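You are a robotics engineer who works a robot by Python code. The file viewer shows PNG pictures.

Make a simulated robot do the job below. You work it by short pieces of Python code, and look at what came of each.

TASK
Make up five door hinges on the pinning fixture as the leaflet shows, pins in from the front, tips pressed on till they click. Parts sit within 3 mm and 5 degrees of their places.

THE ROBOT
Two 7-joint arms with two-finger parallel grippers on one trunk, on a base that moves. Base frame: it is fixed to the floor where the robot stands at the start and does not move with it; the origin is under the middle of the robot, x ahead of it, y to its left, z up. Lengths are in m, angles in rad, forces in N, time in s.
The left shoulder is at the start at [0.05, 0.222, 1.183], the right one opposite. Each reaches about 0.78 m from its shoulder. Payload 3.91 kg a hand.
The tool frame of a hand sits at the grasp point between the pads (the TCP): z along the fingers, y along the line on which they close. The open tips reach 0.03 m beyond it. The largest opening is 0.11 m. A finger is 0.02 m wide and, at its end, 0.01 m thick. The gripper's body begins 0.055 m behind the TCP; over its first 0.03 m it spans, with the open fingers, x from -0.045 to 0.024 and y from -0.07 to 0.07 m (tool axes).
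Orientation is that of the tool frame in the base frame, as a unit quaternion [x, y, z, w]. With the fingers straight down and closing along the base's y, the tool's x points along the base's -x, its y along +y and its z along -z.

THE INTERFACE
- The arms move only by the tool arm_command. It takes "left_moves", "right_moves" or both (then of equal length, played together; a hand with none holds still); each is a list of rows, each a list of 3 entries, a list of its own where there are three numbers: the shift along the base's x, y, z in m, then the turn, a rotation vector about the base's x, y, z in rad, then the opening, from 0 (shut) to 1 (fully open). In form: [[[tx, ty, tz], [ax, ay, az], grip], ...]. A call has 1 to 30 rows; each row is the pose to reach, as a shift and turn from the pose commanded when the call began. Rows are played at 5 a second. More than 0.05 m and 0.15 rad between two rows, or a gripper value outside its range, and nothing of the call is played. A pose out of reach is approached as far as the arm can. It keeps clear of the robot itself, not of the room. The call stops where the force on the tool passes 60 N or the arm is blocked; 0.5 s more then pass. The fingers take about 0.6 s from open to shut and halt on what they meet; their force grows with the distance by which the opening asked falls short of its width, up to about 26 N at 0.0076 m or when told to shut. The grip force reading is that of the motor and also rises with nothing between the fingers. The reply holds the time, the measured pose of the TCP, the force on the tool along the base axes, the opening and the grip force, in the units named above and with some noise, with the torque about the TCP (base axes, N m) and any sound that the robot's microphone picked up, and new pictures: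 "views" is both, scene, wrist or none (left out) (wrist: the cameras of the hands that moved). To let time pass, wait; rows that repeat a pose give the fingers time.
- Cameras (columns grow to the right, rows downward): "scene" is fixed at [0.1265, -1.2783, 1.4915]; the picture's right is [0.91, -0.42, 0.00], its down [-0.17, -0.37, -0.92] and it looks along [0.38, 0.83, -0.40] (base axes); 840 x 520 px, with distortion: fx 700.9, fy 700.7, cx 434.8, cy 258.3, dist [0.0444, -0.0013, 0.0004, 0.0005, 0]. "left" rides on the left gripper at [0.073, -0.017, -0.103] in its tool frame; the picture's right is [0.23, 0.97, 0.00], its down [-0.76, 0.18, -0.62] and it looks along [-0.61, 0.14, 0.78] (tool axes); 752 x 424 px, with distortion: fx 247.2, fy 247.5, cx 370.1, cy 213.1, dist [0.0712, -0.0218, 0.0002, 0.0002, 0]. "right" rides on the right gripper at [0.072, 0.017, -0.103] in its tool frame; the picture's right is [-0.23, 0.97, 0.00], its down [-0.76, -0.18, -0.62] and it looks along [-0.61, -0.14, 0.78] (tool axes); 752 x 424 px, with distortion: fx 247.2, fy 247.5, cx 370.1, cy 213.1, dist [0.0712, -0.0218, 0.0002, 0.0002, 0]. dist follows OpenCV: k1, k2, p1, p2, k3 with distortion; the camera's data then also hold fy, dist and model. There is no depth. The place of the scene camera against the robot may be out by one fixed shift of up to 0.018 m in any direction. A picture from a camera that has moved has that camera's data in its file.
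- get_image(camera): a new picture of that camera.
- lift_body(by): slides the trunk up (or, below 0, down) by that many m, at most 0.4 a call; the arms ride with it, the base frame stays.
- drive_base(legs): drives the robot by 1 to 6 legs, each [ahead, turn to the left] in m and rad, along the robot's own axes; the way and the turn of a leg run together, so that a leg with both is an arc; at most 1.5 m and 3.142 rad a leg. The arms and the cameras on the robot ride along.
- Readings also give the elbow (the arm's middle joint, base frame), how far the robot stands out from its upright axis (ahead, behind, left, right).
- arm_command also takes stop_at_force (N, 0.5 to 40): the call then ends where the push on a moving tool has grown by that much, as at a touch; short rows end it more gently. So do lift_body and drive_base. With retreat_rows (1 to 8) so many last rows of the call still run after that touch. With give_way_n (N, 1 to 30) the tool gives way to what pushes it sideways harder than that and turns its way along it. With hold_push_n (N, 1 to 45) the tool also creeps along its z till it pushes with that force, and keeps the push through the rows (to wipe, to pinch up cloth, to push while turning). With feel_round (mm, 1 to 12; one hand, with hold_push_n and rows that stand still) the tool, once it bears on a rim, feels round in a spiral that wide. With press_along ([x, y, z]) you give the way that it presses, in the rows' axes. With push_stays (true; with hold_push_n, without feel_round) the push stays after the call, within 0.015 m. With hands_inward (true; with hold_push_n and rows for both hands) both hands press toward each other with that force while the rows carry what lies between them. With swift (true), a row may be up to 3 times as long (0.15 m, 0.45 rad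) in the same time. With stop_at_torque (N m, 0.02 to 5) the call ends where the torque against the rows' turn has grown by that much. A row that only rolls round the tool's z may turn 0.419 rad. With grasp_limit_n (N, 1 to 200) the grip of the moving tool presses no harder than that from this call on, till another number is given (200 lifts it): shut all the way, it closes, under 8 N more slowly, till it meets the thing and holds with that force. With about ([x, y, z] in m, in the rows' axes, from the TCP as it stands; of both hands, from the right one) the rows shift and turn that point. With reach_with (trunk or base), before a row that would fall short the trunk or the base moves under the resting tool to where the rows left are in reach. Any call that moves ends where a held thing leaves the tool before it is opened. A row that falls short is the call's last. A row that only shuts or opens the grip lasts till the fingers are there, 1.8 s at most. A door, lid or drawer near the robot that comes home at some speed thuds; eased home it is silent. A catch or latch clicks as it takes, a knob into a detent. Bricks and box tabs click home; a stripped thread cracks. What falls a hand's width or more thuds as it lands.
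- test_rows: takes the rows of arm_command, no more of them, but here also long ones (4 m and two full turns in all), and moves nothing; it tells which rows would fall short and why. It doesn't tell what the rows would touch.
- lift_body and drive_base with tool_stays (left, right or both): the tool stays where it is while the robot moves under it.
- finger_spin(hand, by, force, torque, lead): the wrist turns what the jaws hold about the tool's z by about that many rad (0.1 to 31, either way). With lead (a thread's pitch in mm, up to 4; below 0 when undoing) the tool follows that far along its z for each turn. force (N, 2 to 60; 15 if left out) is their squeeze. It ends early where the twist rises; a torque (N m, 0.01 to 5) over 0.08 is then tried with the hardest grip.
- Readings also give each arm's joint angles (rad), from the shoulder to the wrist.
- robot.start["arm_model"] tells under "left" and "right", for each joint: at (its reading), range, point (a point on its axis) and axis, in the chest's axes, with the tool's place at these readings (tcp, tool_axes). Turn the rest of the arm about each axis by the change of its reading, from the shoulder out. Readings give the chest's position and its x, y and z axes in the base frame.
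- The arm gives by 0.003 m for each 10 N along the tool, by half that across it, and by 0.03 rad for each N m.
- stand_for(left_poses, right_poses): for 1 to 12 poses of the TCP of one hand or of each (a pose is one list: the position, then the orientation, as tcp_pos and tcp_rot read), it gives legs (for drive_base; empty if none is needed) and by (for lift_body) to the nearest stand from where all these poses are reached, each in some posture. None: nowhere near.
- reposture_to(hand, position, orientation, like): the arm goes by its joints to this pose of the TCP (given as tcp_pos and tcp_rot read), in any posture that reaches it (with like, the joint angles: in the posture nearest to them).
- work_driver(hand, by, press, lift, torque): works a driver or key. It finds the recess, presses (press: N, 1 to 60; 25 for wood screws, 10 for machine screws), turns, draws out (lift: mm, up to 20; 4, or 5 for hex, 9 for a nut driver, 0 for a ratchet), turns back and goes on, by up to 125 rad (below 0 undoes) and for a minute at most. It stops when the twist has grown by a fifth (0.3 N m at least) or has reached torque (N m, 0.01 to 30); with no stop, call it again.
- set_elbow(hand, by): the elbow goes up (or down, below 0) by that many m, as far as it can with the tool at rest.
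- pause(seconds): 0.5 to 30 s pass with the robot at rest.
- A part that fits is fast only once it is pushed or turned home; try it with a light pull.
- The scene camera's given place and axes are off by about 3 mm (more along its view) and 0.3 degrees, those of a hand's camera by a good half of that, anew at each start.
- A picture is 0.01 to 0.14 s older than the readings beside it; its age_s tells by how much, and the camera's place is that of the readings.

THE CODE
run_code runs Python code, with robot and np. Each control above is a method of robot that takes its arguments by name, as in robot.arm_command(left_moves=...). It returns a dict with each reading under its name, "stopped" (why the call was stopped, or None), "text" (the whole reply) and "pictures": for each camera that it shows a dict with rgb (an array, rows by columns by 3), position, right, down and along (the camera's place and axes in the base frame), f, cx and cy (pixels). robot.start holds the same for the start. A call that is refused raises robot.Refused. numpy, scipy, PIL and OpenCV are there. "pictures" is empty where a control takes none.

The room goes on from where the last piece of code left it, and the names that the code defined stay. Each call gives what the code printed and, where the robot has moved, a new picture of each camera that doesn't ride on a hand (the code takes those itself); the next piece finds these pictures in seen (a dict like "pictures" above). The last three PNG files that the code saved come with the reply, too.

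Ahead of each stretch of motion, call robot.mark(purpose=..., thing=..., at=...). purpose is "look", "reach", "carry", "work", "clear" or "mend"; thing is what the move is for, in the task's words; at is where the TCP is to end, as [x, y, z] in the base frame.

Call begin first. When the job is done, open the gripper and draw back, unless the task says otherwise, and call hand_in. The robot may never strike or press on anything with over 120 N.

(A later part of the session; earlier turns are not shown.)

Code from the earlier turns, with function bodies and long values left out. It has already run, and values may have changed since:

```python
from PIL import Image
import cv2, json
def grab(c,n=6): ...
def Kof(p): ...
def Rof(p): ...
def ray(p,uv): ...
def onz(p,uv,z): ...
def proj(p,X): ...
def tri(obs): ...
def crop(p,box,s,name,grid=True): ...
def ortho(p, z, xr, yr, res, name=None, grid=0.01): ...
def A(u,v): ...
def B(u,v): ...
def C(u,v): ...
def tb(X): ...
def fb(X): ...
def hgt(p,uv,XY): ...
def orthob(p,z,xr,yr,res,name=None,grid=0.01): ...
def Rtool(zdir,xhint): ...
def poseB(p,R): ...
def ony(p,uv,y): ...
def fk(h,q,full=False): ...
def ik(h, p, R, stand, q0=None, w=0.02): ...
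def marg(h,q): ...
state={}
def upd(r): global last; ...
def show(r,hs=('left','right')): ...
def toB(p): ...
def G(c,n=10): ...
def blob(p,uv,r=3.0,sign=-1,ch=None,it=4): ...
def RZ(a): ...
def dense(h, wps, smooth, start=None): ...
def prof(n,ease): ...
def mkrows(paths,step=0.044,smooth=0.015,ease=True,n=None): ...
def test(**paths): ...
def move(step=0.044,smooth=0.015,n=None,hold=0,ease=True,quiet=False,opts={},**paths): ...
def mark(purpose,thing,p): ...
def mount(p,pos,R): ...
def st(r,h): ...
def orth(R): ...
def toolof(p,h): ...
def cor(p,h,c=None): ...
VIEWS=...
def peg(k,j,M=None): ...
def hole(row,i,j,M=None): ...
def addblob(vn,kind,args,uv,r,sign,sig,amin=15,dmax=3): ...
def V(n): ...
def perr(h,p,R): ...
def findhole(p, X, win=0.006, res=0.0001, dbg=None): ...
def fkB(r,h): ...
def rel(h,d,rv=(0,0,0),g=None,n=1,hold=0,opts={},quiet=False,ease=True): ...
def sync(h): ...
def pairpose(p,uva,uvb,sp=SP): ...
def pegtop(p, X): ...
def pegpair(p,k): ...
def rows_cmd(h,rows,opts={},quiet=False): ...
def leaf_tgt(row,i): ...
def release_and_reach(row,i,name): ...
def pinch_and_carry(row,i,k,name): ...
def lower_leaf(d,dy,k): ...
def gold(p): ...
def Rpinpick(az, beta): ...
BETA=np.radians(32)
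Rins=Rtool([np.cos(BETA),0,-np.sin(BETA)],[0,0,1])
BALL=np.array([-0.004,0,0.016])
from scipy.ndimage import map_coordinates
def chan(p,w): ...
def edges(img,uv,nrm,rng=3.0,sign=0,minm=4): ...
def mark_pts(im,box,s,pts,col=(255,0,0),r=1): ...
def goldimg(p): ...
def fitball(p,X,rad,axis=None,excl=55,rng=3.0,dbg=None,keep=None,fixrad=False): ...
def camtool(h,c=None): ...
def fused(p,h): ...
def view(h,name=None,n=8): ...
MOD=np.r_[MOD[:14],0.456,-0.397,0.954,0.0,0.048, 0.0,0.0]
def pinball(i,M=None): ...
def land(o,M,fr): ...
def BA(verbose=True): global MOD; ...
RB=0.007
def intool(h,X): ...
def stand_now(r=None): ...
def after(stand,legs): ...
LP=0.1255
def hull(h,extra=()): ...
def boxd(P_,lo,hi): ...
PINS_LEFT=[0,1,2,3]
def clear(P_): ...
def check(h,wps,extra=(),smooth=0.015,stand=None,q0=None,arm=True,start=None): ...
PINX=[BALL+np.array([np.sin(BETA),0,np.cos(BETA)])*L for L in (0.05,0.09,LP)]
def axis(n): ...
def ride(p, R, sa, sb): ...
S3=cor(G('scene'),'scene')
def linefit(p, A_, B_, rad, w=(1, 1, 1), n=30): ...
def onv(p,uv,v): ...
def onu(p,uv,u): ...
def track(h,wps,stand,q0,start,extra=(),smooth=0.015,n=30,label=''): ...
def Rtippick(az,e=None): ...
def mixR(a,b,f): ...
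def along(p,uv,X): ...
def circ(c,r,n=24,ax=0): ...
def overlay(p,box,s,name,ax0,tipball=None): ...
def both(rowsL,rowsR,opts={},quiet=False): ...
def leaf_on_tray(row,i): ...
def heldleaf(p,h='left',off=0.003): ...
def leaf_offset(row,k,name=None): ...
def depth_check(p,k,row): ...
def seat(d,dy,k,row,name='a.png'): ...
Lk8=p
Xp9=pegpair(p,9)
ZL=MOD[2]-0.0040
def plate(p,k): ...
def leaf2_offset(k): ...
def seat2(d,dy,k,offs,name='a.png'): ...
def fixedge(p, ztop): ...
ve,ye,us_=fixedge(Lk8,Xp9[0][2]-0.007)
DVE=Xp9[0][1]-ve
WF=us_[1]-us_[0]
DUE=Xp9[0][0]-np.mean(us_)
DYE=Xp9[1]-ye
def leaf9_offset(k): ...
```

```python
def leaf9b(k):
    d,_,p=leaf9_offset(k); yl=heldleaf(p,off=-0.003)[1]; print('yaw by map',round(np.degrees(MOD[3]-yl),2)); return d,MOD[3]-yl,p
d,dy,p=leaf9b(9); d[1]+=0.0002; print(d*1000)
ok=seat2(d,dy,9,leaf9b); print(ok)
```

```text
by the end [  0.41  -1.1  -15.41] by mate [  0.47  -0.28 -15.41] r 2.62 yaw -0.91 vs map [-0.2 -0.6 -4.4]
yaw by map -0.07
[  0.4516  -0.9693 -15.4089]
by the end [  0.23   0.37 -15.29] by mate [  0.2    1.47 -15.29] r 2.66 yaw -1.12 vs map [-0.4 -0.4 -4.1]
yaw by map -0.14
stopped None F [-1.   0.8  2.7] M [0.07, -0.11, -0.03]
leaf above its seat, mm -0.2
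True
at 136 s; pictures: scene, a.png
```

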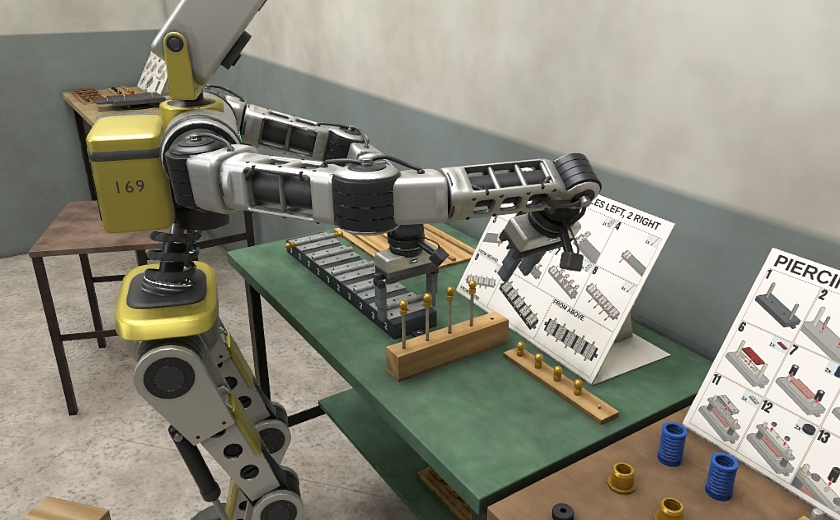

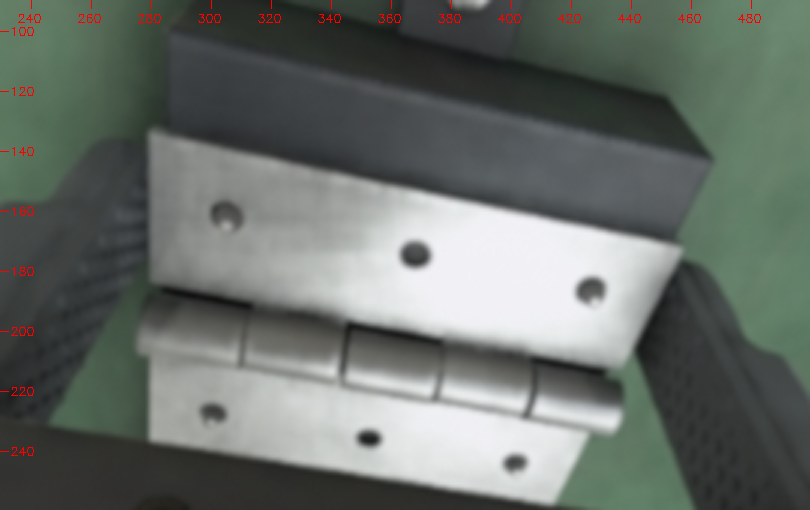

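```python
mark('clear','fifth 2-knuckle leaf',state['left'][0])
rel('left',[0,0,0],g=1.0,quiet=True); sync('left'); sync('right')
Rp=Rpinpick(np.pi/2,BETA); ball=pinball(3); g=ball-Rp@BALL; hov=g-Rp[:,2]*0.035
pl=state['left'][0]; pr=state['right'][0]
paths=dict(left=[(pl+[0,0,0.055],None,None),(np.array([0.585,0.134,0.99]),None,0.8)],right=[(hov-Rp[:,2]*0.02,Rp,0.3),(hov,Rp,0.3)])
check('left',paths['left']); check('right',paths['right']); test(**paths)
mark('reach','second pin',g)
r=move(**paths,smooth=0.012,hold=1); sync('left'); sync('right'); print(perr('right',hov,Rp))
def see_pin(i,Xg,name=None):
    p=view('right',name); dbg=[]
    uv,al,res,d=fitball(p,Xg,RB,excl=65,rng=6,dbg=dbg,fixrad=True); uv,al,res,d=fitball(p,along(p,uv,Xg),RB,excl=65,rng=2.5,dbg=dbg)
    X=onz(p,uv,MOD[16])[0]; print('ball',X,'vs map',((X-pinball(i))*1000).round(1),'r',round(np.sin(al)*np.linalg.norm(X-p['position'])*1000,2),'res',round(res,2),'in tool',(intool('right',X)*1000).round(1))
    return X,p,dbg
X,p,dbg=see_pin(3,pinball(3)); box=(280,20,520,230); Image.fromarray(mark_pts(crop(p,box,4,None),box,4,dbg)).save('a.png')
S9=cor(G('scene'),'scene'); crop(S9,(275,215,445,345),8,'c.png');
```

```text
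{'leaflet': 0.133, 'block': 0.108, 'fixture': 0.0, 'table': 0.028, 'pins': 0.046, 'arm-leaflet': 0.202, 'arm-block': 0.172, 'arm-fixture': 0.144, 'arm-table': 0.188, 'arm-pins': 0.111} ik err 0.0
q min [ 1.3  -0.12 -1.65  1.29 -1.82  1.46 -0.25] max [ 1.45  1.32 -1.48  2.34 -1.61  1.59  0.27] end elbow [0.49 0.41 1.18]
{'leaflet': 0.129, 'block': 0.094, 'fixture': 0.157, 'table': 0.143, 'pins': 0.021, 'arm-leaflet': 0.191, 'arm-block': 0.246, 'arm-fixture': 0.316, 'arm-table': 0.275, 'arm-pins': 0.171} ik err 0.0
q min [ 1.56  0.88 -1.67  0.92  2.15 -1.71 -1.79] max [ 1.64  0.93 -1.65  1.32  2.17 -1.44 -1.55] end elbow [ 0.31 -0.54  1.19]
12 rows: every row is in reach
t 140.3 stopped None
left p [0.5871 0.1341 0.9879] F [-0.7  1.3 -0.5] M [0.02 0.02 0.  ] w 0.088 gf 0.0 q [ 1.43  1.32 -1.46  2.34 -1.62  1.57 -0.26]
right p [ 0.5993 -0.4287  0.9959] F [ 0.3 -0.1 -1. ] M [-0.01  0.01  0.01] w 0.0326 gf 0.0 q [ 1.55  0.93 -1.66  1.32  2.14 -1.44 -1.54]
  > left joints allow a turn about the tool's z of: [2.618, -3.142]
  > right joints allow a turn about the tool's z of: [4.887, -1.396]
(array([ 0.33, -1.2 ,  0.31]), array([-0.19,  0.04,  0.01]))
ball [ 0.5994 -0.398   0.9544] vs map [ 0.3 -0.8  0. ] r 7.02 res 0.1 in tool [-4.3  0.  51.4]
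at 140 s; pictures: scene, a.png, c.png
```

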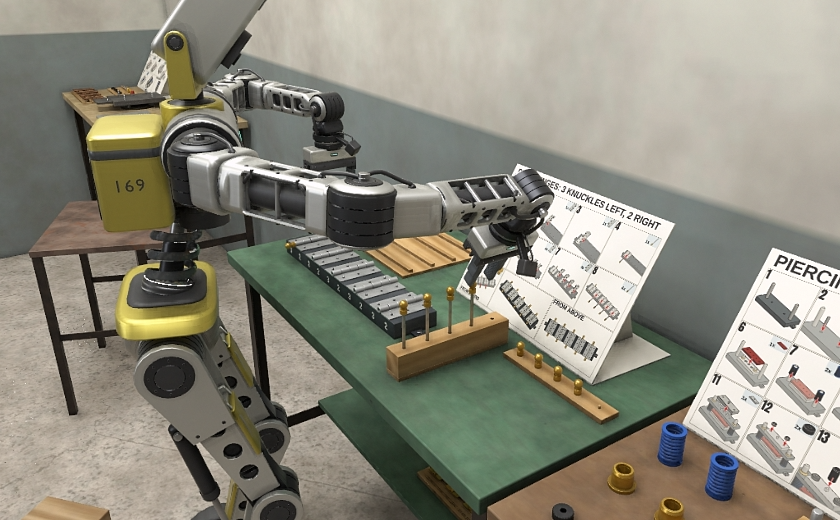

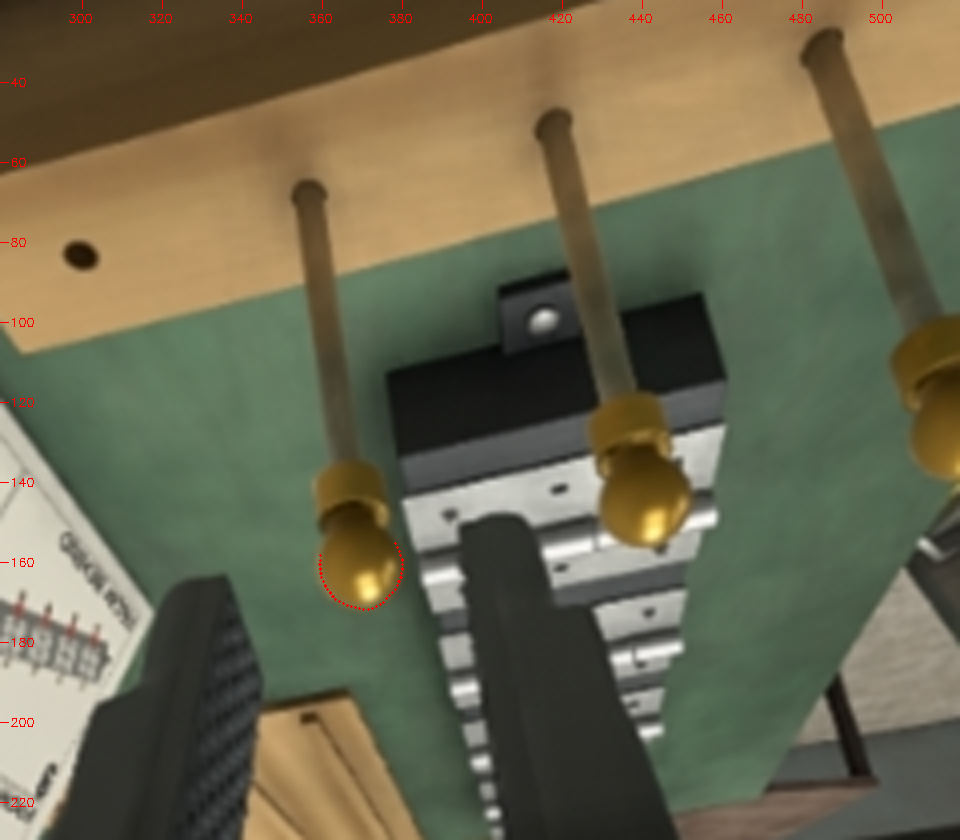

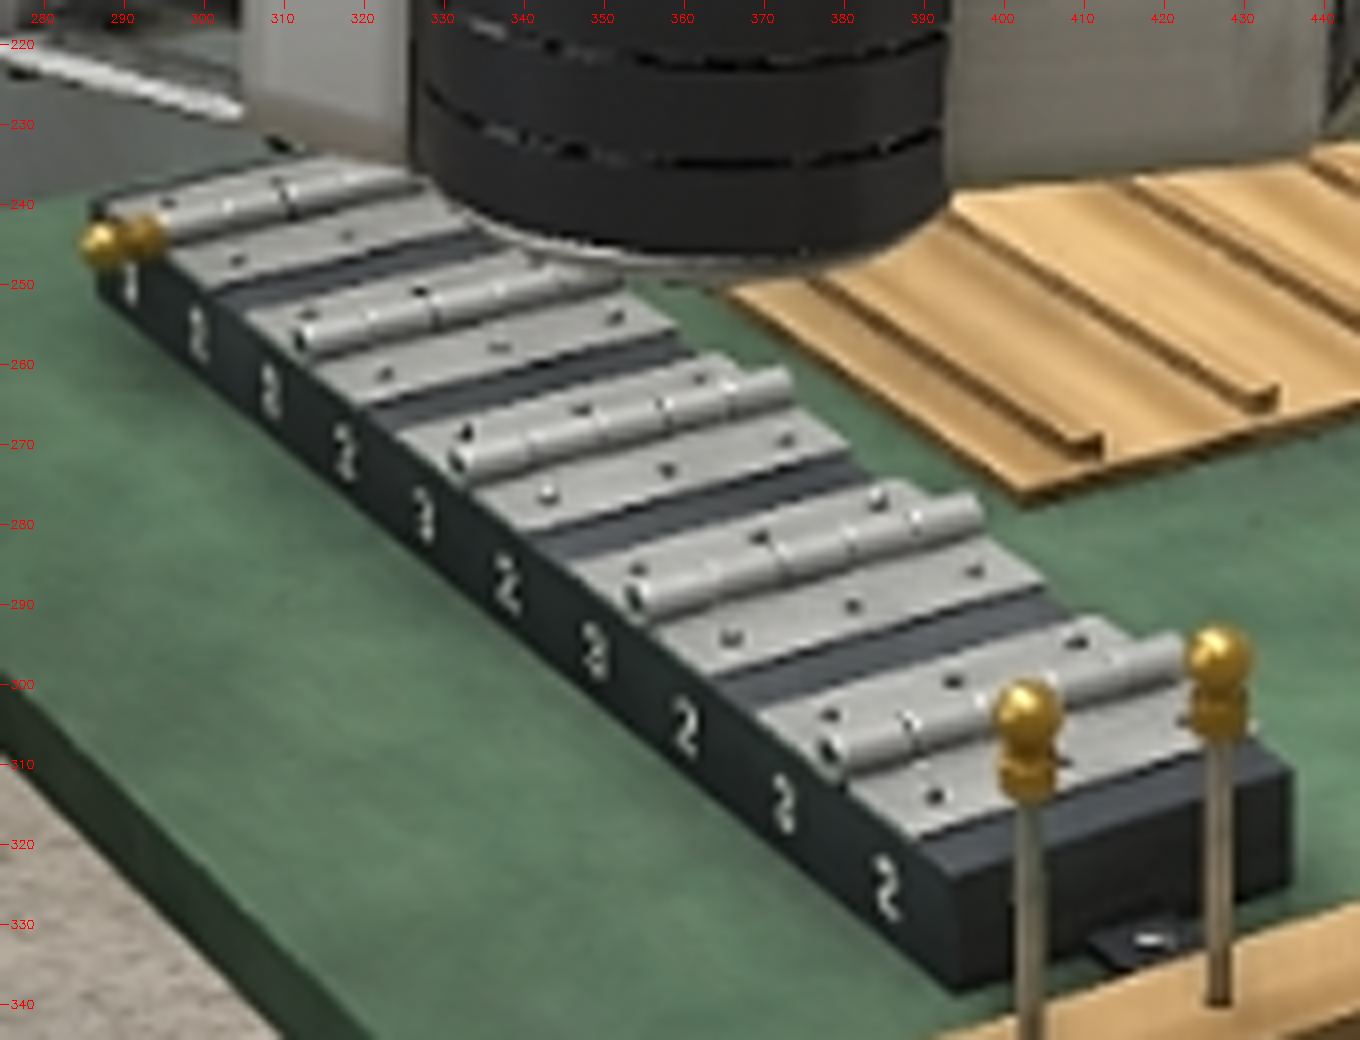

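```python
def grasp_pin(i,X,Rp,lift):
    g=X-Rp@BALL
    move(right=[(g,Rp,0.26)],step=0.018,hold=1,quiet=True); sync('right')
    X2,p,dbg=see_pin(i,state['right'][0]+Rp@BALL)
    s=state['right'][1]@(intool('right',X2)-BALL)
    if np.abs(s).max()>0.004: print('OFF',s); return None
    r=rows_cmd('right',[(s,[0,0,0],0.2),(s,[0,0,0],0.0),(s,[0,0,0],0.0)],quiet=True); sync('right')
    print('width',r['right_width'],'F',tb(np.array(r['right_wrist_force'])).round(1))
    if not 0.012<r['right_width']<0.0145: return None
    if i in PINS_LEFT: PINS_LEFT.remove(i)
    return True
def prepose(n): return axis(n)+[-0.05-0.008-LP,0,0.0012]-Rins@BALL
if grasp_pin(3,X,Rp,0):
    mark('carry','second pin',prepose(1))
    r=rows_cmd('right',[([0,y,z],[0,0,0],None) for y,z in ((0,0.01),(0,0.028),(0,0.05),(0,0.08),(0.005,0.115),(0.012,0.143),(0.015,0.155))]); sync('right'); sync('left')
    p=view('right'); crop(p,(280,0,520,230),4,'a.png')
sL=stand_now()
def pin_paths(i,n,az,start):
    Rp=Rpinpick(az,BETA); p0,R0_=start; pre=prepose(n)
    return [(p0+[0,0,0.075],None,None),(p0*[0.6,0.6,0]+pre*[0.4,0.4,0]+[0,0.03,1.04],mixR(R0_,Rins,0.42),None),(pre*0.9+p0*0.1+[0,0,0.025],mixR(R0_,Rins,0.94),None),(pre,Rins,None)]
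for legs in ([[-0.27,0.5]],[[-0.27,0.4]]):
    sP=after(sL,legs); print('STAND',np.round(sP,3)); st_=ride(*state['right'],sP,sL); q=last['right_joint angles']
    pre=prepose(1); PINS_LEFT[:]=[0,1,2]
    q,se=track('right',[((st_[0]*0.2+pre*0.8)+[0,0,0.03],mixR(st_[1],Rins,0.93),None),(pre,Rins,None),(pre+[0.117,0,0],None,None)],sP,q,st_,n=20,label='h2')
    for i,n,az in ((2,2,60),(1,3,75),(0,4,90)):
        Rp=Rpinpick(np.radians(az),BETA); g=pinball(i)-Rp@BALL; hov=g-Rp[:,2]*0.035
        q,se=track('right',[(se[0]+[-0.025,0,0.03],None,None),((se[0]+hov)/2*[1,1,0]+[-0.02,0,1.0],mixR(Rins,Rp,0.5),None),(hov+[0,0,0.025],Rp,None),(hov,Rp,None)],sP,q,se,n=20,label='to pin %d'%i)
        PINS_LEFT.remove(i)
        q,se=track('right',pin_paths(i,n,np.radians(az),(g,Rp))+[(prepose(n)+[0.117,0,0],None,None)],sP,q,(g,Rp),n=24,label='to hinge %d'%(n+1))
PINS_LEFT[:]=[0,1,2]
```

```text
ball [ 0.599  -0.399   0.9544] vs map [-0.1 -1.9  0. ] r 6.84 res 0.09 in tool [-1.   0.4 14.6]
width 0.0131 F [-0.5  0.4 -0.4]
t 143.9 stopped None
right p [ 0.5994 -0.3979  1.1193] F [-0.  -0.2 -0.1] M [ 0.04 -0.03  0.03] w 0.0131 gf 25.8 q [ 1.79  0.9  -1.6   1.37  2.23 -1.62 -1.34]
  > right joints allow a turn about the tool's z of: [4.712, -1.745]
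STAND [-0.056 -0.022  0.204  1.186]
h2 len 0.76 {'fixture': 0.0, 'table': 0.026} ik err 0.0 max jump 0.13
   min [ 1.51 -0.07 -2.29  1.37  0.53 -1.66 -1.33] max [ 1.83  0.9  -1.6   2.1   2.23 -1.33 -0.7 ] end [ 1.53 -0.01 -2.29  1.51  0.53 -1.33 -0.88] elbow [ 0.32 -0.15  1.16]
to pin 2 len 0.85 {'fixture': 0.0, 'table': 0.026, 'pins': 0.009} ik err 0.0 max jump 0.17
   min [ 1.53 -0.01 -2.29  1.03  0.53 -1.42 -1.22] max [ 1.84  1.31 -1.82  2.01  2.21 -1.07 -0.65] end [ 1.66  1.26 -1.83  1.03  2.21 -1.21 -1.22] elbow [ 0.2  -0.48  1.19]
to hinge 3 len 0.98 {'fixture': 0.0, 'table': 0.026, 'pins': 0.009} ik err 0.0 max jump 0.16
   min [ 1.48  0.27 -2.31  1.01  0.29 -1.73 -1.23] max [ 1.9   1.31 -1.81  2.29  2.25 -1.13 -0.65] end [ 1.54  0.32 -2.3   1.8   0.32 -1.36 -0.86] elbow [ 0.33 -0.25  1.16]
to pin 1 len 0.79 {'fixture': 0.0, 'table': 0.026, 'pins': 0.014} ik err 0.0 max jump 0.15
   min [ 1.54  0.32 -2.3   1.08  0.32 -1.44 -1.47] max [ 1.93  1.38 -1.95  2.12  2.27 -1.11 -0.8 ] end [ 1.77  1.32 -1.96  1.08  2.27 -1.33 -1.47] elbow [ 0.19 -0.49  1.2 ]
to hinge 4 len 0.92 {'fixture': 0.0, 'table': 0.026, 'pins': 0.013} ik err 0.0 max jump 0.16
   min [ 1.41  0.7  -2.34  1.1  -0.03 -1.65 -1.48] max [ 1.99  1.41 -1.92  2.41  2.31 -1.21 -0.87] end [ 1.5   0.7  -2.29  1.97  0.08 -1.29 -0.96] elbow [ 0.31 -0.36  1.16]
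to pin 0 len 0.74 {'fixture': 0.0, 'table': 0.026, 'pins': 0.023} ik err 0.0 max jump 0.16
   min [ 1.5   0.7  -2.29  1.15  0.08 -1.49 -1.69] max [ 1.99  1.45 -2.01  2.21  2.27 -1.1  -0.96] end [ 1.85  1.37 -2.04  1.15  2.27 -1.46 -1.69] elbow [ 0.17 -0.5   1.2 ]
to hinge 5 len 0.87 {'fixture': 0.0, 'table': 0.026} ik err 0.0 max jump 0.21
   min [ 1.39  1.06 -2.39  1.2  -0.32 -1.51 -1.69] max [ 2.05  1.55 -1.95  2.46  2.29 -1.07 -1.01] end [ 1.49  1.06 -2.3   2.02 -0.12 -1.07 -1.04] elbow [ 0.24 -0.44  1.16]
STAND [-0.056 -0.009  0.104  1.186]
h2 len 0.78 {'fixture': 0.0, 'table': 0.026} ik err 0.0 max jump 0.13
   min [ 1.5  -0.11 -2.27  1.37  0.5  -1.62 -1.34] max [ 1.82  0.9  -1.6   2.1   2.23 -1.28 -0.75] end [ 1.51 -0.07 -2.27  1.46  0.51 -1.28 -0.93] elbow [ 0.31 -0.16  1.16]
to pin 2 len 0.85 {'fixture': 0.0, 'table': 0.026, 'pins': 0.009} ik err 0.0 max jump 0.19
   min [ 1.51 -0.07 -2.27  0.85  0.51 -1.37 -1.27] max [ 1.79  1.15 -1.69  1.93  2.19 -1.06 -0.72] end [ 1.56  1.07 -1.69  0.85  2.19 -1.27 -1.27] elbow [ 0.2  -0.46  1.18]
to hinge 3 len 0.98 {'fixture': 0.0, 'table': 0.026, 'pins': 0.009} ik err 0.0 max jump 0.19
   min [ 1.47  0.24 -2.28  0.83  0.26 -1.66 -1.28] max [ 1.83  1.16 -1.69  2.22  2.21 -1.16 -0.73] end [ 1.52  0.26 -2.26  1.74  0.3  -1.3  -0.93] elbow [ 0.31 -0.26  1.16]
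to pin 1 len 0.79 {'fixture': 0.0, 'table': 0.026, 'pins': 0.014} ik err 0.0 max jump 0.17
   min [ 1.52  0.26 -2.26  0.91  0.3  -1.39 -1.52] max [ 1.85  1.21 -1.82  2.05  2.27 -1.08 -0.88] end [ 1.64  1.13 -1.82  0.91  2.27 -1.39 -1.52] elbow [ 0.19 -0.47  1.19]
to hinge 4 len 0.92 {'fixture': 0.0, 'table': 0.026, 'pins': 0.013} ik err 0.0 max jump 0.16
   min [ 1.39  0.63 -2.28  0.94 -0.04 -1.56 -1.52] max [ 1.9   1.25 -1.81  2.35  2.29 -1.17 -0.95] end [ 1.47  0.63 -2.22  1.9   0.08 -1.22 -1.03] elbow [ 0.28 -0.36  1.15]
to pin 0 len 0.74 {'fixture': 0.0, 'table': 0.026, 'pins': 0.023} ik err 0.0 max jump 0.16
   min [ 1.47  0.63 -2.22  0.99  0.08 -1.51 -1.74] max [ 1.89  1.28 -1.9   2.13  2.29 -1.06 -1.03] end [ 1.7   1.18 -1.91  0.99  2.29 -1.5  -1.74] elbow [ 0.17 -0.48  1.2 ]
to hinge 5 len 0.87 {'fixture': 0.0, 'table': 0.026} ik err 0.0 max jump 0.21
   min [ 1.34  0.98 -2.27  1.05 -0.29 -1.53 -1.73] max [ 1.95  1.4  -1.88  2.39  2.3  -1.   -1.1 ] end [ 1.43  0.98 -2.19  1.95 -0.09 -1.   -1.13] elbow [ 0.22 -0.44  1.15]
at 144 s; pictures: scene, a.png
```

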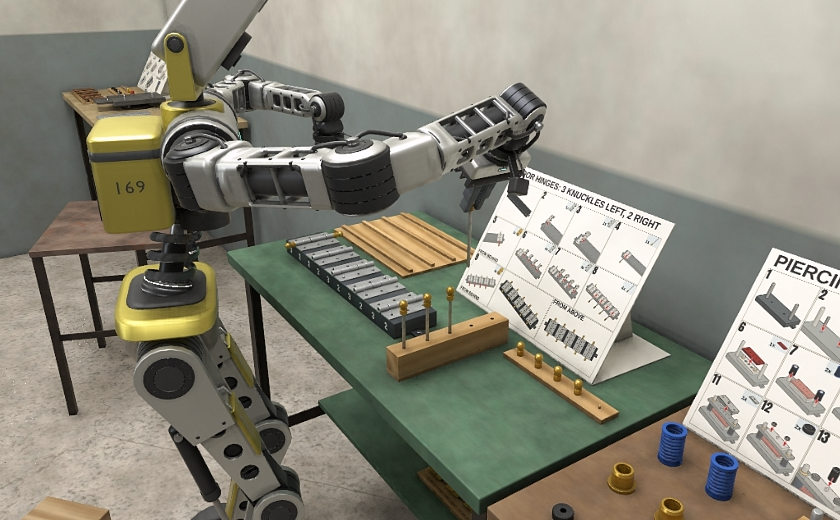

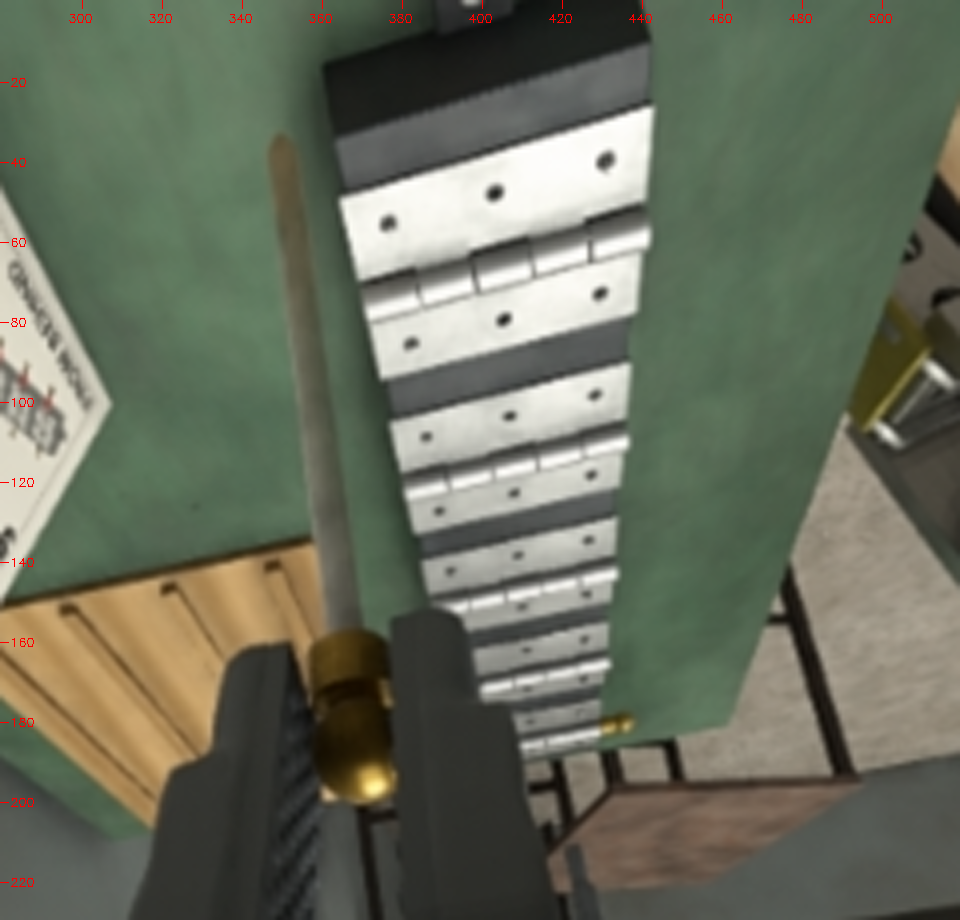

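```python
r=upd(robot.drive_base(legs=[[-0.27,0.46]])); sync('left'); sync('right'); sP=stand_now(); print(np.round(sP,3),r['stopped'],state['left'][0],state['right'][0])
pre=prepose(1); pr,Rr_=state['right']
wps=[((pr*0.2+pre*0.8)+[0,0,0.03],mixR(Rr_,Rins,0.93),None),(pre,Rins,None)]
check('right',wps,PINX); test(right=wps)
r=move(right=wps,hold=1); sync('right'); print(perr('right',pre,Rins))
p=view('right'); crop(p,(300,0,400,70),12,'a.png'); crop(p,(250,0,500,230),4,'b.png')
Sx=cor(G('scene'),'scene'); c=proj(Sx,axis(1)-[0.07,0,0])[0].astype(int); crop(Sx,(c[0]-50,c[1]-25,c[0]+50,c[1]+25),14,'c.png');
```

```text
[-0.051 -0.017  0.164  1.188] None [0.2099 0.301  0.988 ] [ 0.4577 -0.17    1.1193]
{'leaflet': 0.253, 'block': 0.244, 'fixture': 0.008, 'table': 0.026, 'pins': 0.214, 'arm-leaflet': 0.347, 'arm-block': 0.326, 'arm-fixture': 0.253, 'arm-table': 0.178, 'arm-pins': 0.245} ik err 0.0
q min [ 1.48 -0.12 -2.27  1.37  0.53 -1.66 -1.33] max [ 1.82  0.91 -1.6   2.11  2.23 -1.33 -0.7 ] end elbow [ 0.31 -0.13  1.15]
17 rows: every row is in reach
t 150.2 stopped None
right p [0.352  0.0631 0.8724] F [ 0.1 -0.2 -0.5] M [-0.01  0.03 -0.05] w 0.0131 gf 26.5 q [ 1.5  -0.13 -2.27  1.81  0.55 -1.66 -0.69]
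  > right joints allow a turn about the tool's z of: [4.887, -2.618]
(array([ 0.31, -1.25, -0.39]), array([-0.07,  0.15, -0.09]))
at 150 s; pictures: scene, a.png, b.png, c.png
```

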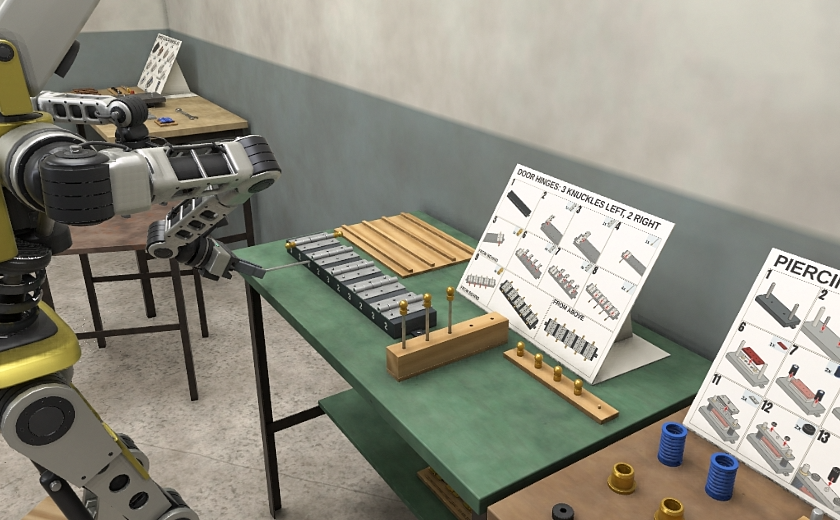

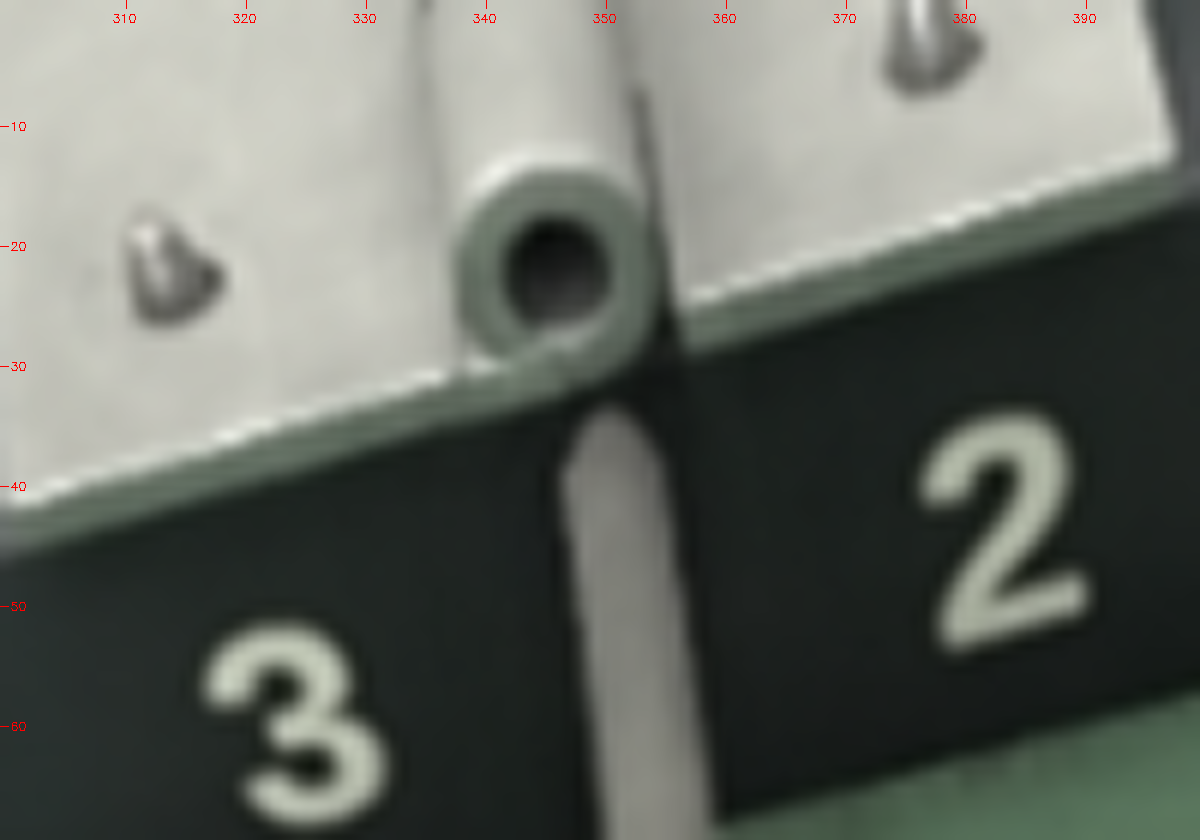

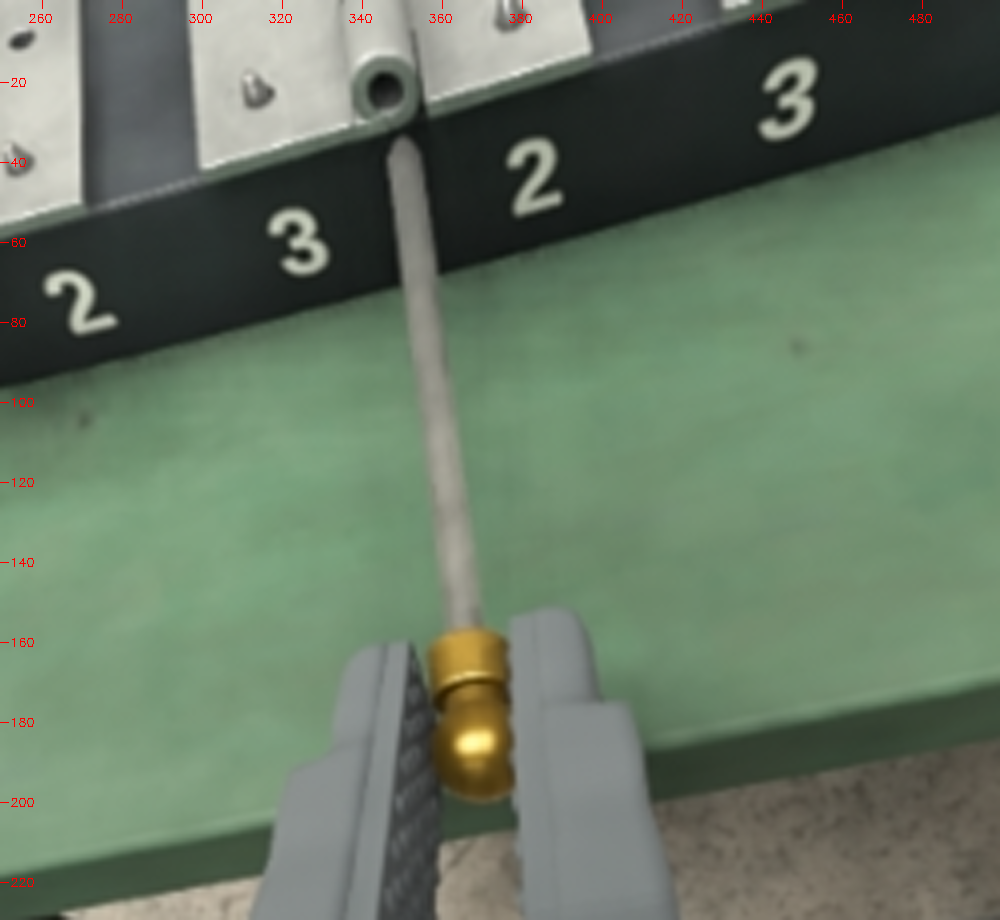

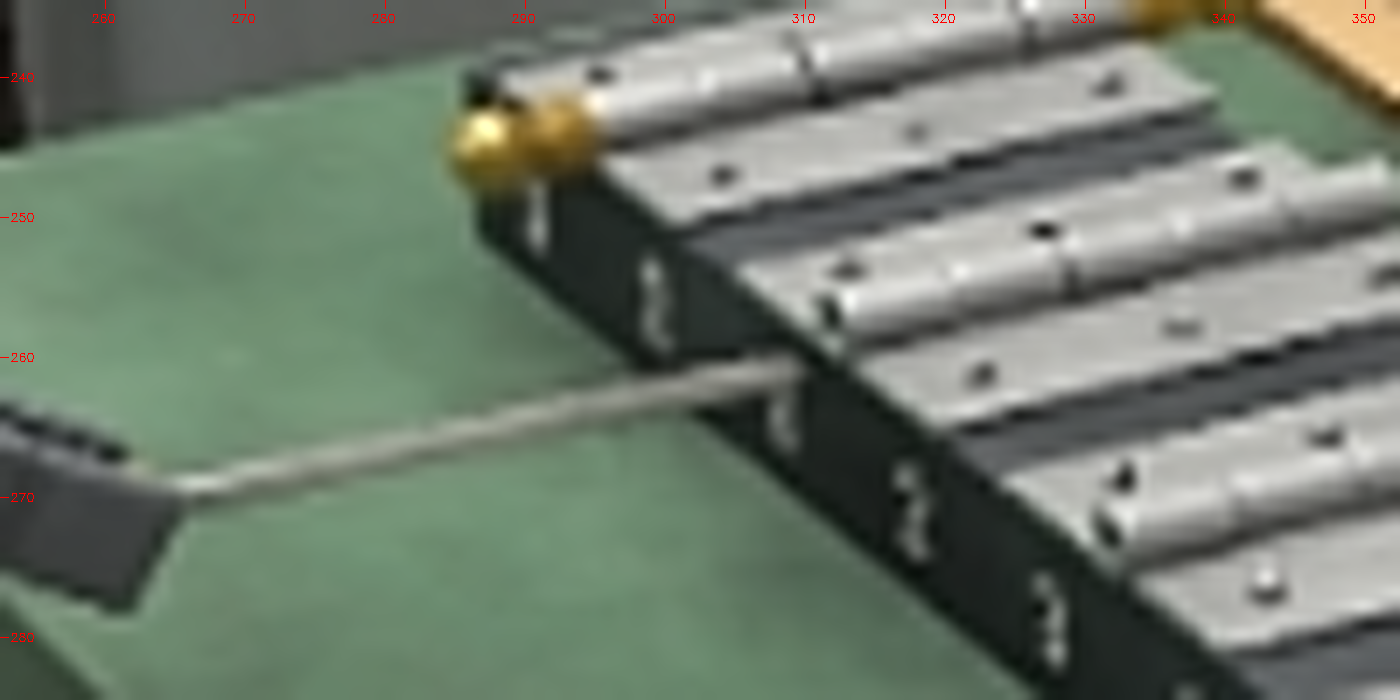

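```python
def rodline(p,A_,B_,n=24,w=(1,-0.6,0.6),half=6):
    ts=np.linspace(0,1,n); uv=proj(p,A_+ts[:,None]*(B_-A_)); d=uv[-1]-uv[0]; d/=np.linalg.norm(d); nr=np.array([-d[1],d[0]])
    img=chan(p,w)/np.abs(w).sum(); t=np.arange(-half,half+.01,0.125); out=[]
    for c in uv:
        P_=c+t[:,None]*nr; v=map_coordinates(img,[P_[:,1],P_[:,0]],order=3); v=v-np.median(np.r_[v[:12],v[-12:]]); ww=np.clip(v-0.4*v.max(),0,None)
        out.append(c+nr*(ww*t).sum()/ww.sum())
    return np.array(out)
def pin_meas(p,Sx,n,tool,bore0,end0,dbg=None):
    tp,RR=tool; g=p['rgb'].astype(float).mean(2)
    # bore: dark spot inside the knuckle's face
    x0,y0=int(round(bore0[0])),int(round(bore0[1])); z=cv2.resize(g[y0-6:y0+7,x0-6:x0+7],None,fx=8,fy=8,interpolation=cv2.INTER_CUBIC); yy,xx=np.mgrid[0:104,0:104]
    m=(z<0.78*np.median(z[(np.hypot(xx-51.5,yy-51.5)>44)&(np.hypot(xx-51.5,yy-51.5)<52)]))&(np.hypot(xx-51.5,yy-51.5)<48)
    bore=np.array([x0+(xx[m].mean()-51.5)/8,y0+(yy[m].mean()-51.5)/8])
    # pin: centre line over the dark fixture, then its point
    rows=np.arange(int(end0[1])+9,int(end0[1])+27); cs=[]
    for y in rows:
        xc=end0[0]+0.11*(y-end0[1]); xs=np.arange(xc-8,xc+8,0.125); v=map_coordinates(g,[np.full(len(xs),y),xs],order=3); w_=np.clip((v-v.min())/(v.max()-v.min())-0.35,0,0.3); cs.append((w_*xs).sum()/w_.sum())
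    k=np.polyfit(rows,cs,1); ys=np.arange(end0[1]-2.5,end0[1]+5,0.05); v=map_coordinates(g,[ys,np.polyval(k,ys)],order=3); i0=v[:50].argmin(); j=i0+np.argmax(v[i0:]>0.5*(v[i0]+v[-1])); end=np.array([np.polyval(k,ys[j]+1),ys[j]+1])
    # ball: lower outline
    bw=tp+RR@BALL; uvb=proj(p,bw)[0]; gi=goldimg(p); ys=np.arange(uvb[1]+7,uvb[1]+19,0.05); v=map_coordinates(gi,[ys,uvb[0]+0.1*(ys-uvb[1])],order=3); yb=ys[np.argmax(v<0.5*(v[0]+v[-1]))]
    uvb2=uvb+np.array([0.17,1])*(yb-12.6-uvb[1]); ballw=along(p,uvb2,bw)
    d=ray(p,end)[0]; o=p['position']-ballw; b=o@d; E=p['position']+(-b+np.sqrt(b*b-o@o+LP*LP))*d
    Bo=onu(p,bore,axis(n)[0]-0.05)[0]
    a=(E-ballw)/LP
    pts=rodline(Sx,ballw+a*0.028,ballw+a*0.10); Xs=np.array([onv(Sx,q,v_)[0] for q,v_ in zip(pts,np.linspace(ballw[1]+a[1]*0.028,ballw[1]+a[1]*0.1,len(pts)))]); ks=np.polyfit(Xs[:,0]-E[0],Xs[:,2],1)
    print('px bore',bore.round(2),'end',end.round(2),'ball',uvb2.round(2))
    print('bore',Bo,'end',E,'ball',ballw,'yaw/pitch deg',np.degrees([a[1],a[2]]).round(2),'| scene: end z',round(ks[1],4),'pitch',round(np.degrees(ks[0]),2))
    return Bo,E,ballw,ks
print('reference'); _=pin_meas(V('R6'),S3,0,toolof(*VIEWS['R6']),(346.5,21.6),(348.7,30.2))
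print('now'); Bo,E,bw,ks=pin_meas(p,Sx,1,state['right'],(345.8,22.2),(350.4,33.2))
```

```text
reference
px bore [346.41  21.13] end [348.55  31.85] ball [369.71 189.22]
bore [0.4975 0.1659 0.8616] end [0.4889 0.1656 0.86  ] ball [0.3634 0.1652 0.8598] yaw/pitch deg [0.17 0.07] | scene: end z 0.8605 pitch -0.33
now
px bore [345.76  21.91] end [349.89  35.  ] ball [369.29 186.77]
bore [0.4975 0.0645 0.8623] end [0.4911 0.0635 0.8573] ball [0.3656 0.0639 0.861 ] yaw/pitch deg [-0.16 -1.7 ] | scene: end z 0.8573 pitch -2.03
at 150 s; pictures: none, as the robot has not moved
```

```python
def pin_corr(Bo,E,bw):
    a=(E-bw)/LP; rv=np.cross(a,[1,0,0]); rv[0]=0
    t=np.array([0,Bo[1]-bw[1],Bo[2]-0.0004-bw[2]])-np.cross(rv,bw-state['right'][0])*[0,1,1]
    return t,rv
def guess(p,n):
    g=cv2.GaussianBlur(p['rgb'].astype(float).mean(2),(0,0),1.5); b=proj(p,axis(n)+[-0.05,0,0.0015])[0]
    x0,y0=int(b[0]),int(b[1]); sub=g[y0-4:y0+4,x0-4:x0+5]; iy,ix=np.unravel_index(sub.argmin(),sub.shape)
    return np.array([x0-4+ix,y0-4+iy+1.0])
def push_pin(n,t,rv,gap,name):
    tot=gap+LP-0.0153+0.0035
    xs=[0.003,0.007]+list(np.arange(0.012,tot-0.007,0.005))+[tot-0.005,tot-0.002,tot]
    u0=state['right'][0][0]; mark('work',name,state['right'][0]+[tot,0,0])
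    r=rows_cmd('right',[(t+[x,0,0],rv,None) for x in xs],dict(stop_at_force=8)); sync('right')
    print('pushed',round((state['right'][0][0]-u0)*1000,1),'of',round((tot-0.0035)*1000,1),'collar face at',round((state['right'][0]+state['right'][1]@BALL)[0]+0.0153,4))
    p=view('right'); crop(p,(270,10,470,230),5,'b.png'); return r
t,rv=pin_corr(Bo,E,bw); print(t*1000,np.degrees(rv))
mark('carry','second pin',state['right'][0]+t)
r=rows_cmd('right',[(t,rv,None)]*2,quiet=True); sync('right')
p=view('right'); Sx=cor(G('scene'),'scene'); crop(p,(300,0,400,70),10,'a.png')
Bo,E,bw,ks=pin_meas(p,Sx,1,state['right'],guess(p,1),(350.4,33.2))
```

```text
[0.     0.6484 0.533 ] [ 0.     -1.7022  0.1572]
px bore [350.56  28.8 ] end [349.92  34.95] ball [369.33 186.97]
bore [0.4975 0.065  0.8621] end [0.4913 0.066  0.8622] ball [0.3658 0.0653 0.8618] yaw/pitch deg [0.34 0.19] | scene: end z 0.8617 pitch -0.44
at 151 s; pictures: scene, a.png
```

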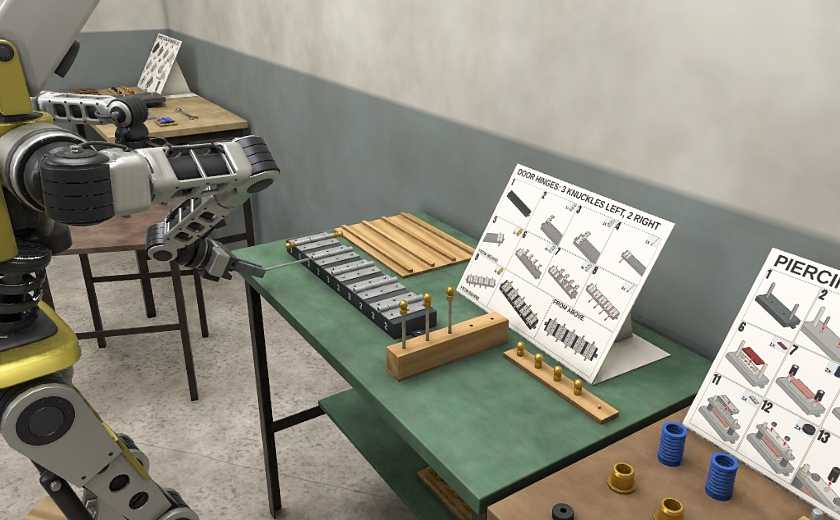

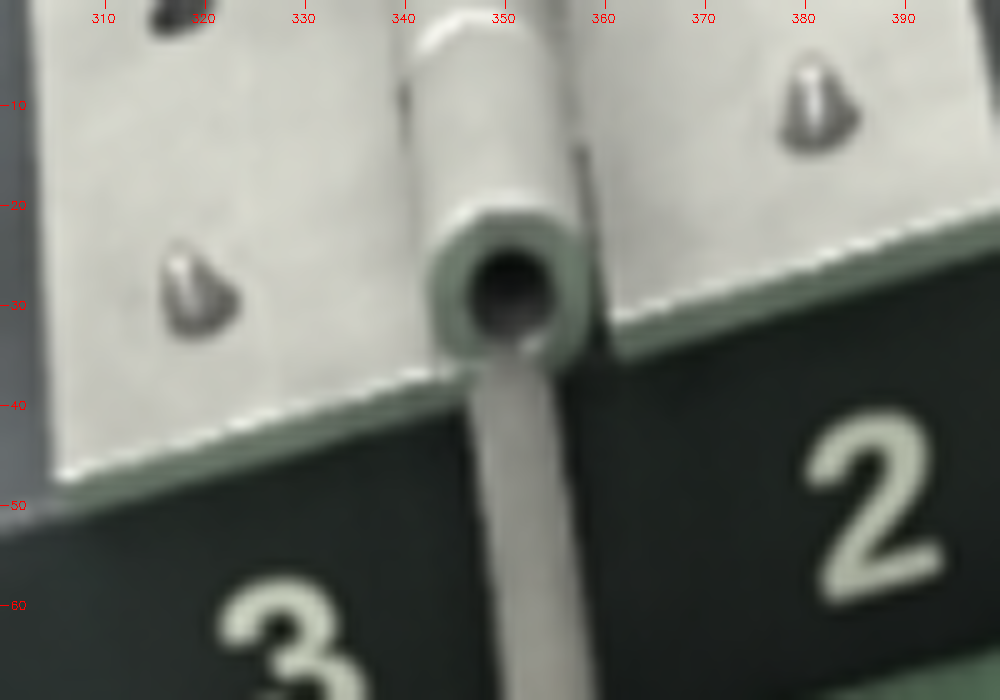

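```python
t,rv=pin_corr(Bo,E,bw); t*=0.7; rv*=0.7; print(t*1000,np.degrees(rv))
r=push_pin(1,t,rv,Bo[0]-E[0],'second pin')
```

```text
[ 0.     -0.1342  0.    ] [ 0.      0.1336 -0.2359]
t 156.0 stopped None
right p [0.4688 0.0648 0.8739] F [-7.  -1.7 -0.1] M [0.02 0.07 0.  ] w 0.0131 gf 26.6 q [ 1.46  0.   -2.21  1.5   0.44 -1.37 -0.94]
  > right joints allow a turn about the tool's z of: [5.061, -2.269]
pushed 116.1 of 116.4 collar face at 0.4959
at 156 s; pictures: scene, b.png
```

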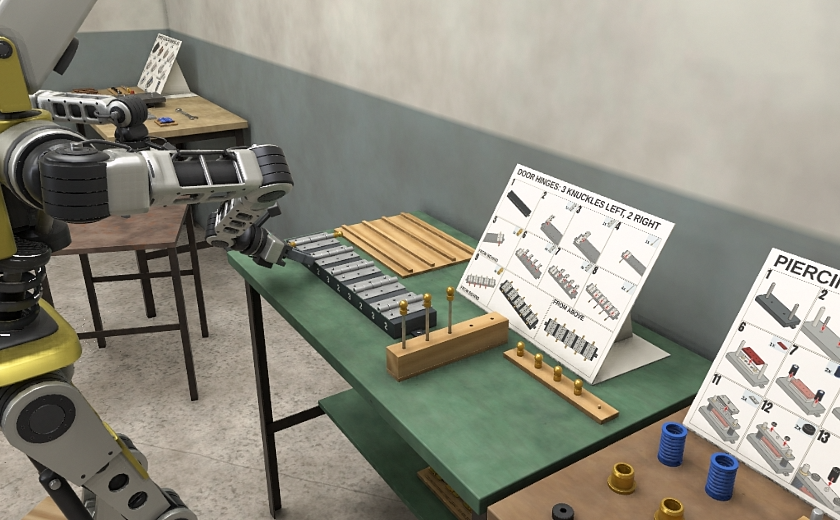

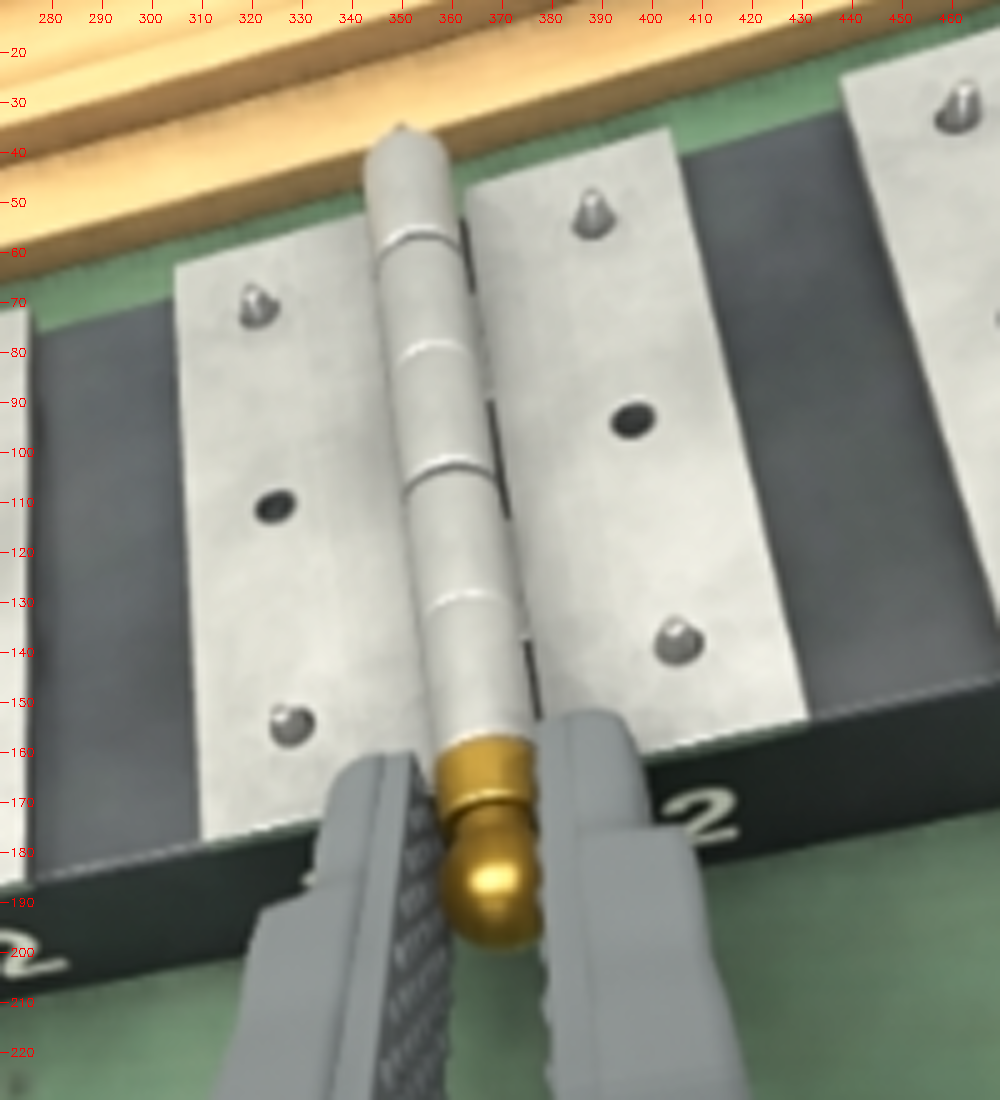

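```python
def fetch_pin(i,az,name,prev):
    mark('clear',prev,state['right'][0]+[-0.025,0,0.03])
    rel('right',[-0.0025,0,0],g=0.24,quiet=True); sync('right'); p0,R0_=state['right']
    Rp=Rpinpick(np.radians(az),BETA); g=pinball(i)-Rp@BALL; hov=g-Rp[:,2]*0.03
    wps=[(p0+[-0.022,0,0.03],None,None),((p0+hov)/2*[1,1,0]+[-0.02,0,1.0],mixR(R0_,Rp,0.5),0.3),(hov+[0,0,0.025],Rp,None),(hov,Rp,None)]
    check('right',wps,smooth=0.012)
    m=mkrows({'right':wps},smooth=0.012); tr=robot.test_rows(**m)['text']
    if 'every row is in reach' not in tr: print(tr); return None
    mark('reach',name,g)
    r=move(right=wps,smooth=0.012,hold=1); sync('right'); print(perr('right',hov,Rp))
    X,p,dbg=see_pin(i,pinball(i)); box=(280,20,520,230); Image.fromarray(mark_pts(crop(p,box,3,None),box,3,dbg)).save('a.png')
    return X,Rp
res=fetch_pin(2,60,'third pin','second pin')
```

```text
{'leaflet': 0.187, 'block': 0.09, 'fixture': 0.0, 'table': 0.027, 'pins': 0.009, 'arm-leaflet': 0.287, 'arm-block': 0.236, 'arm-fixture': 0.157, 'arm-table': 0.103, 'arm-pins': 0.158} ik err 0.0
q min [ 1.46  0.   -2.2   0.99  0.43 -1.47 -1.21] max [ 1.69  1.26 -1.62  1.99  2.13 -1.11 -0.72] end elbow [ 0.2  -0.47  1.18]
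t 161.5 stopped None
right p [ 0.5373 -0.4218  0.99  ] F [-0.1 -0.4  0.3] M [-0.   -0.01 -0.02] w 0.033 gf 0.0 q [ 1.52  1.2  -1.63  0.99  2.14 -1.24 -1.21]
  > right joints allow a turn about the tool's z of: [4.363, -1.745]
(array([ 0.21, -0.3 , -1.07]), array([-0.09,  0.02,  0.1 ]))
ball [ 0.5503 -0.3988  0.9544] vs map [-0.8 -1.8  0. ] r 6.81 res 0.07 in tool [-3.1  0.1 44.1]
at 162 s; pictures: scene, a.png
```

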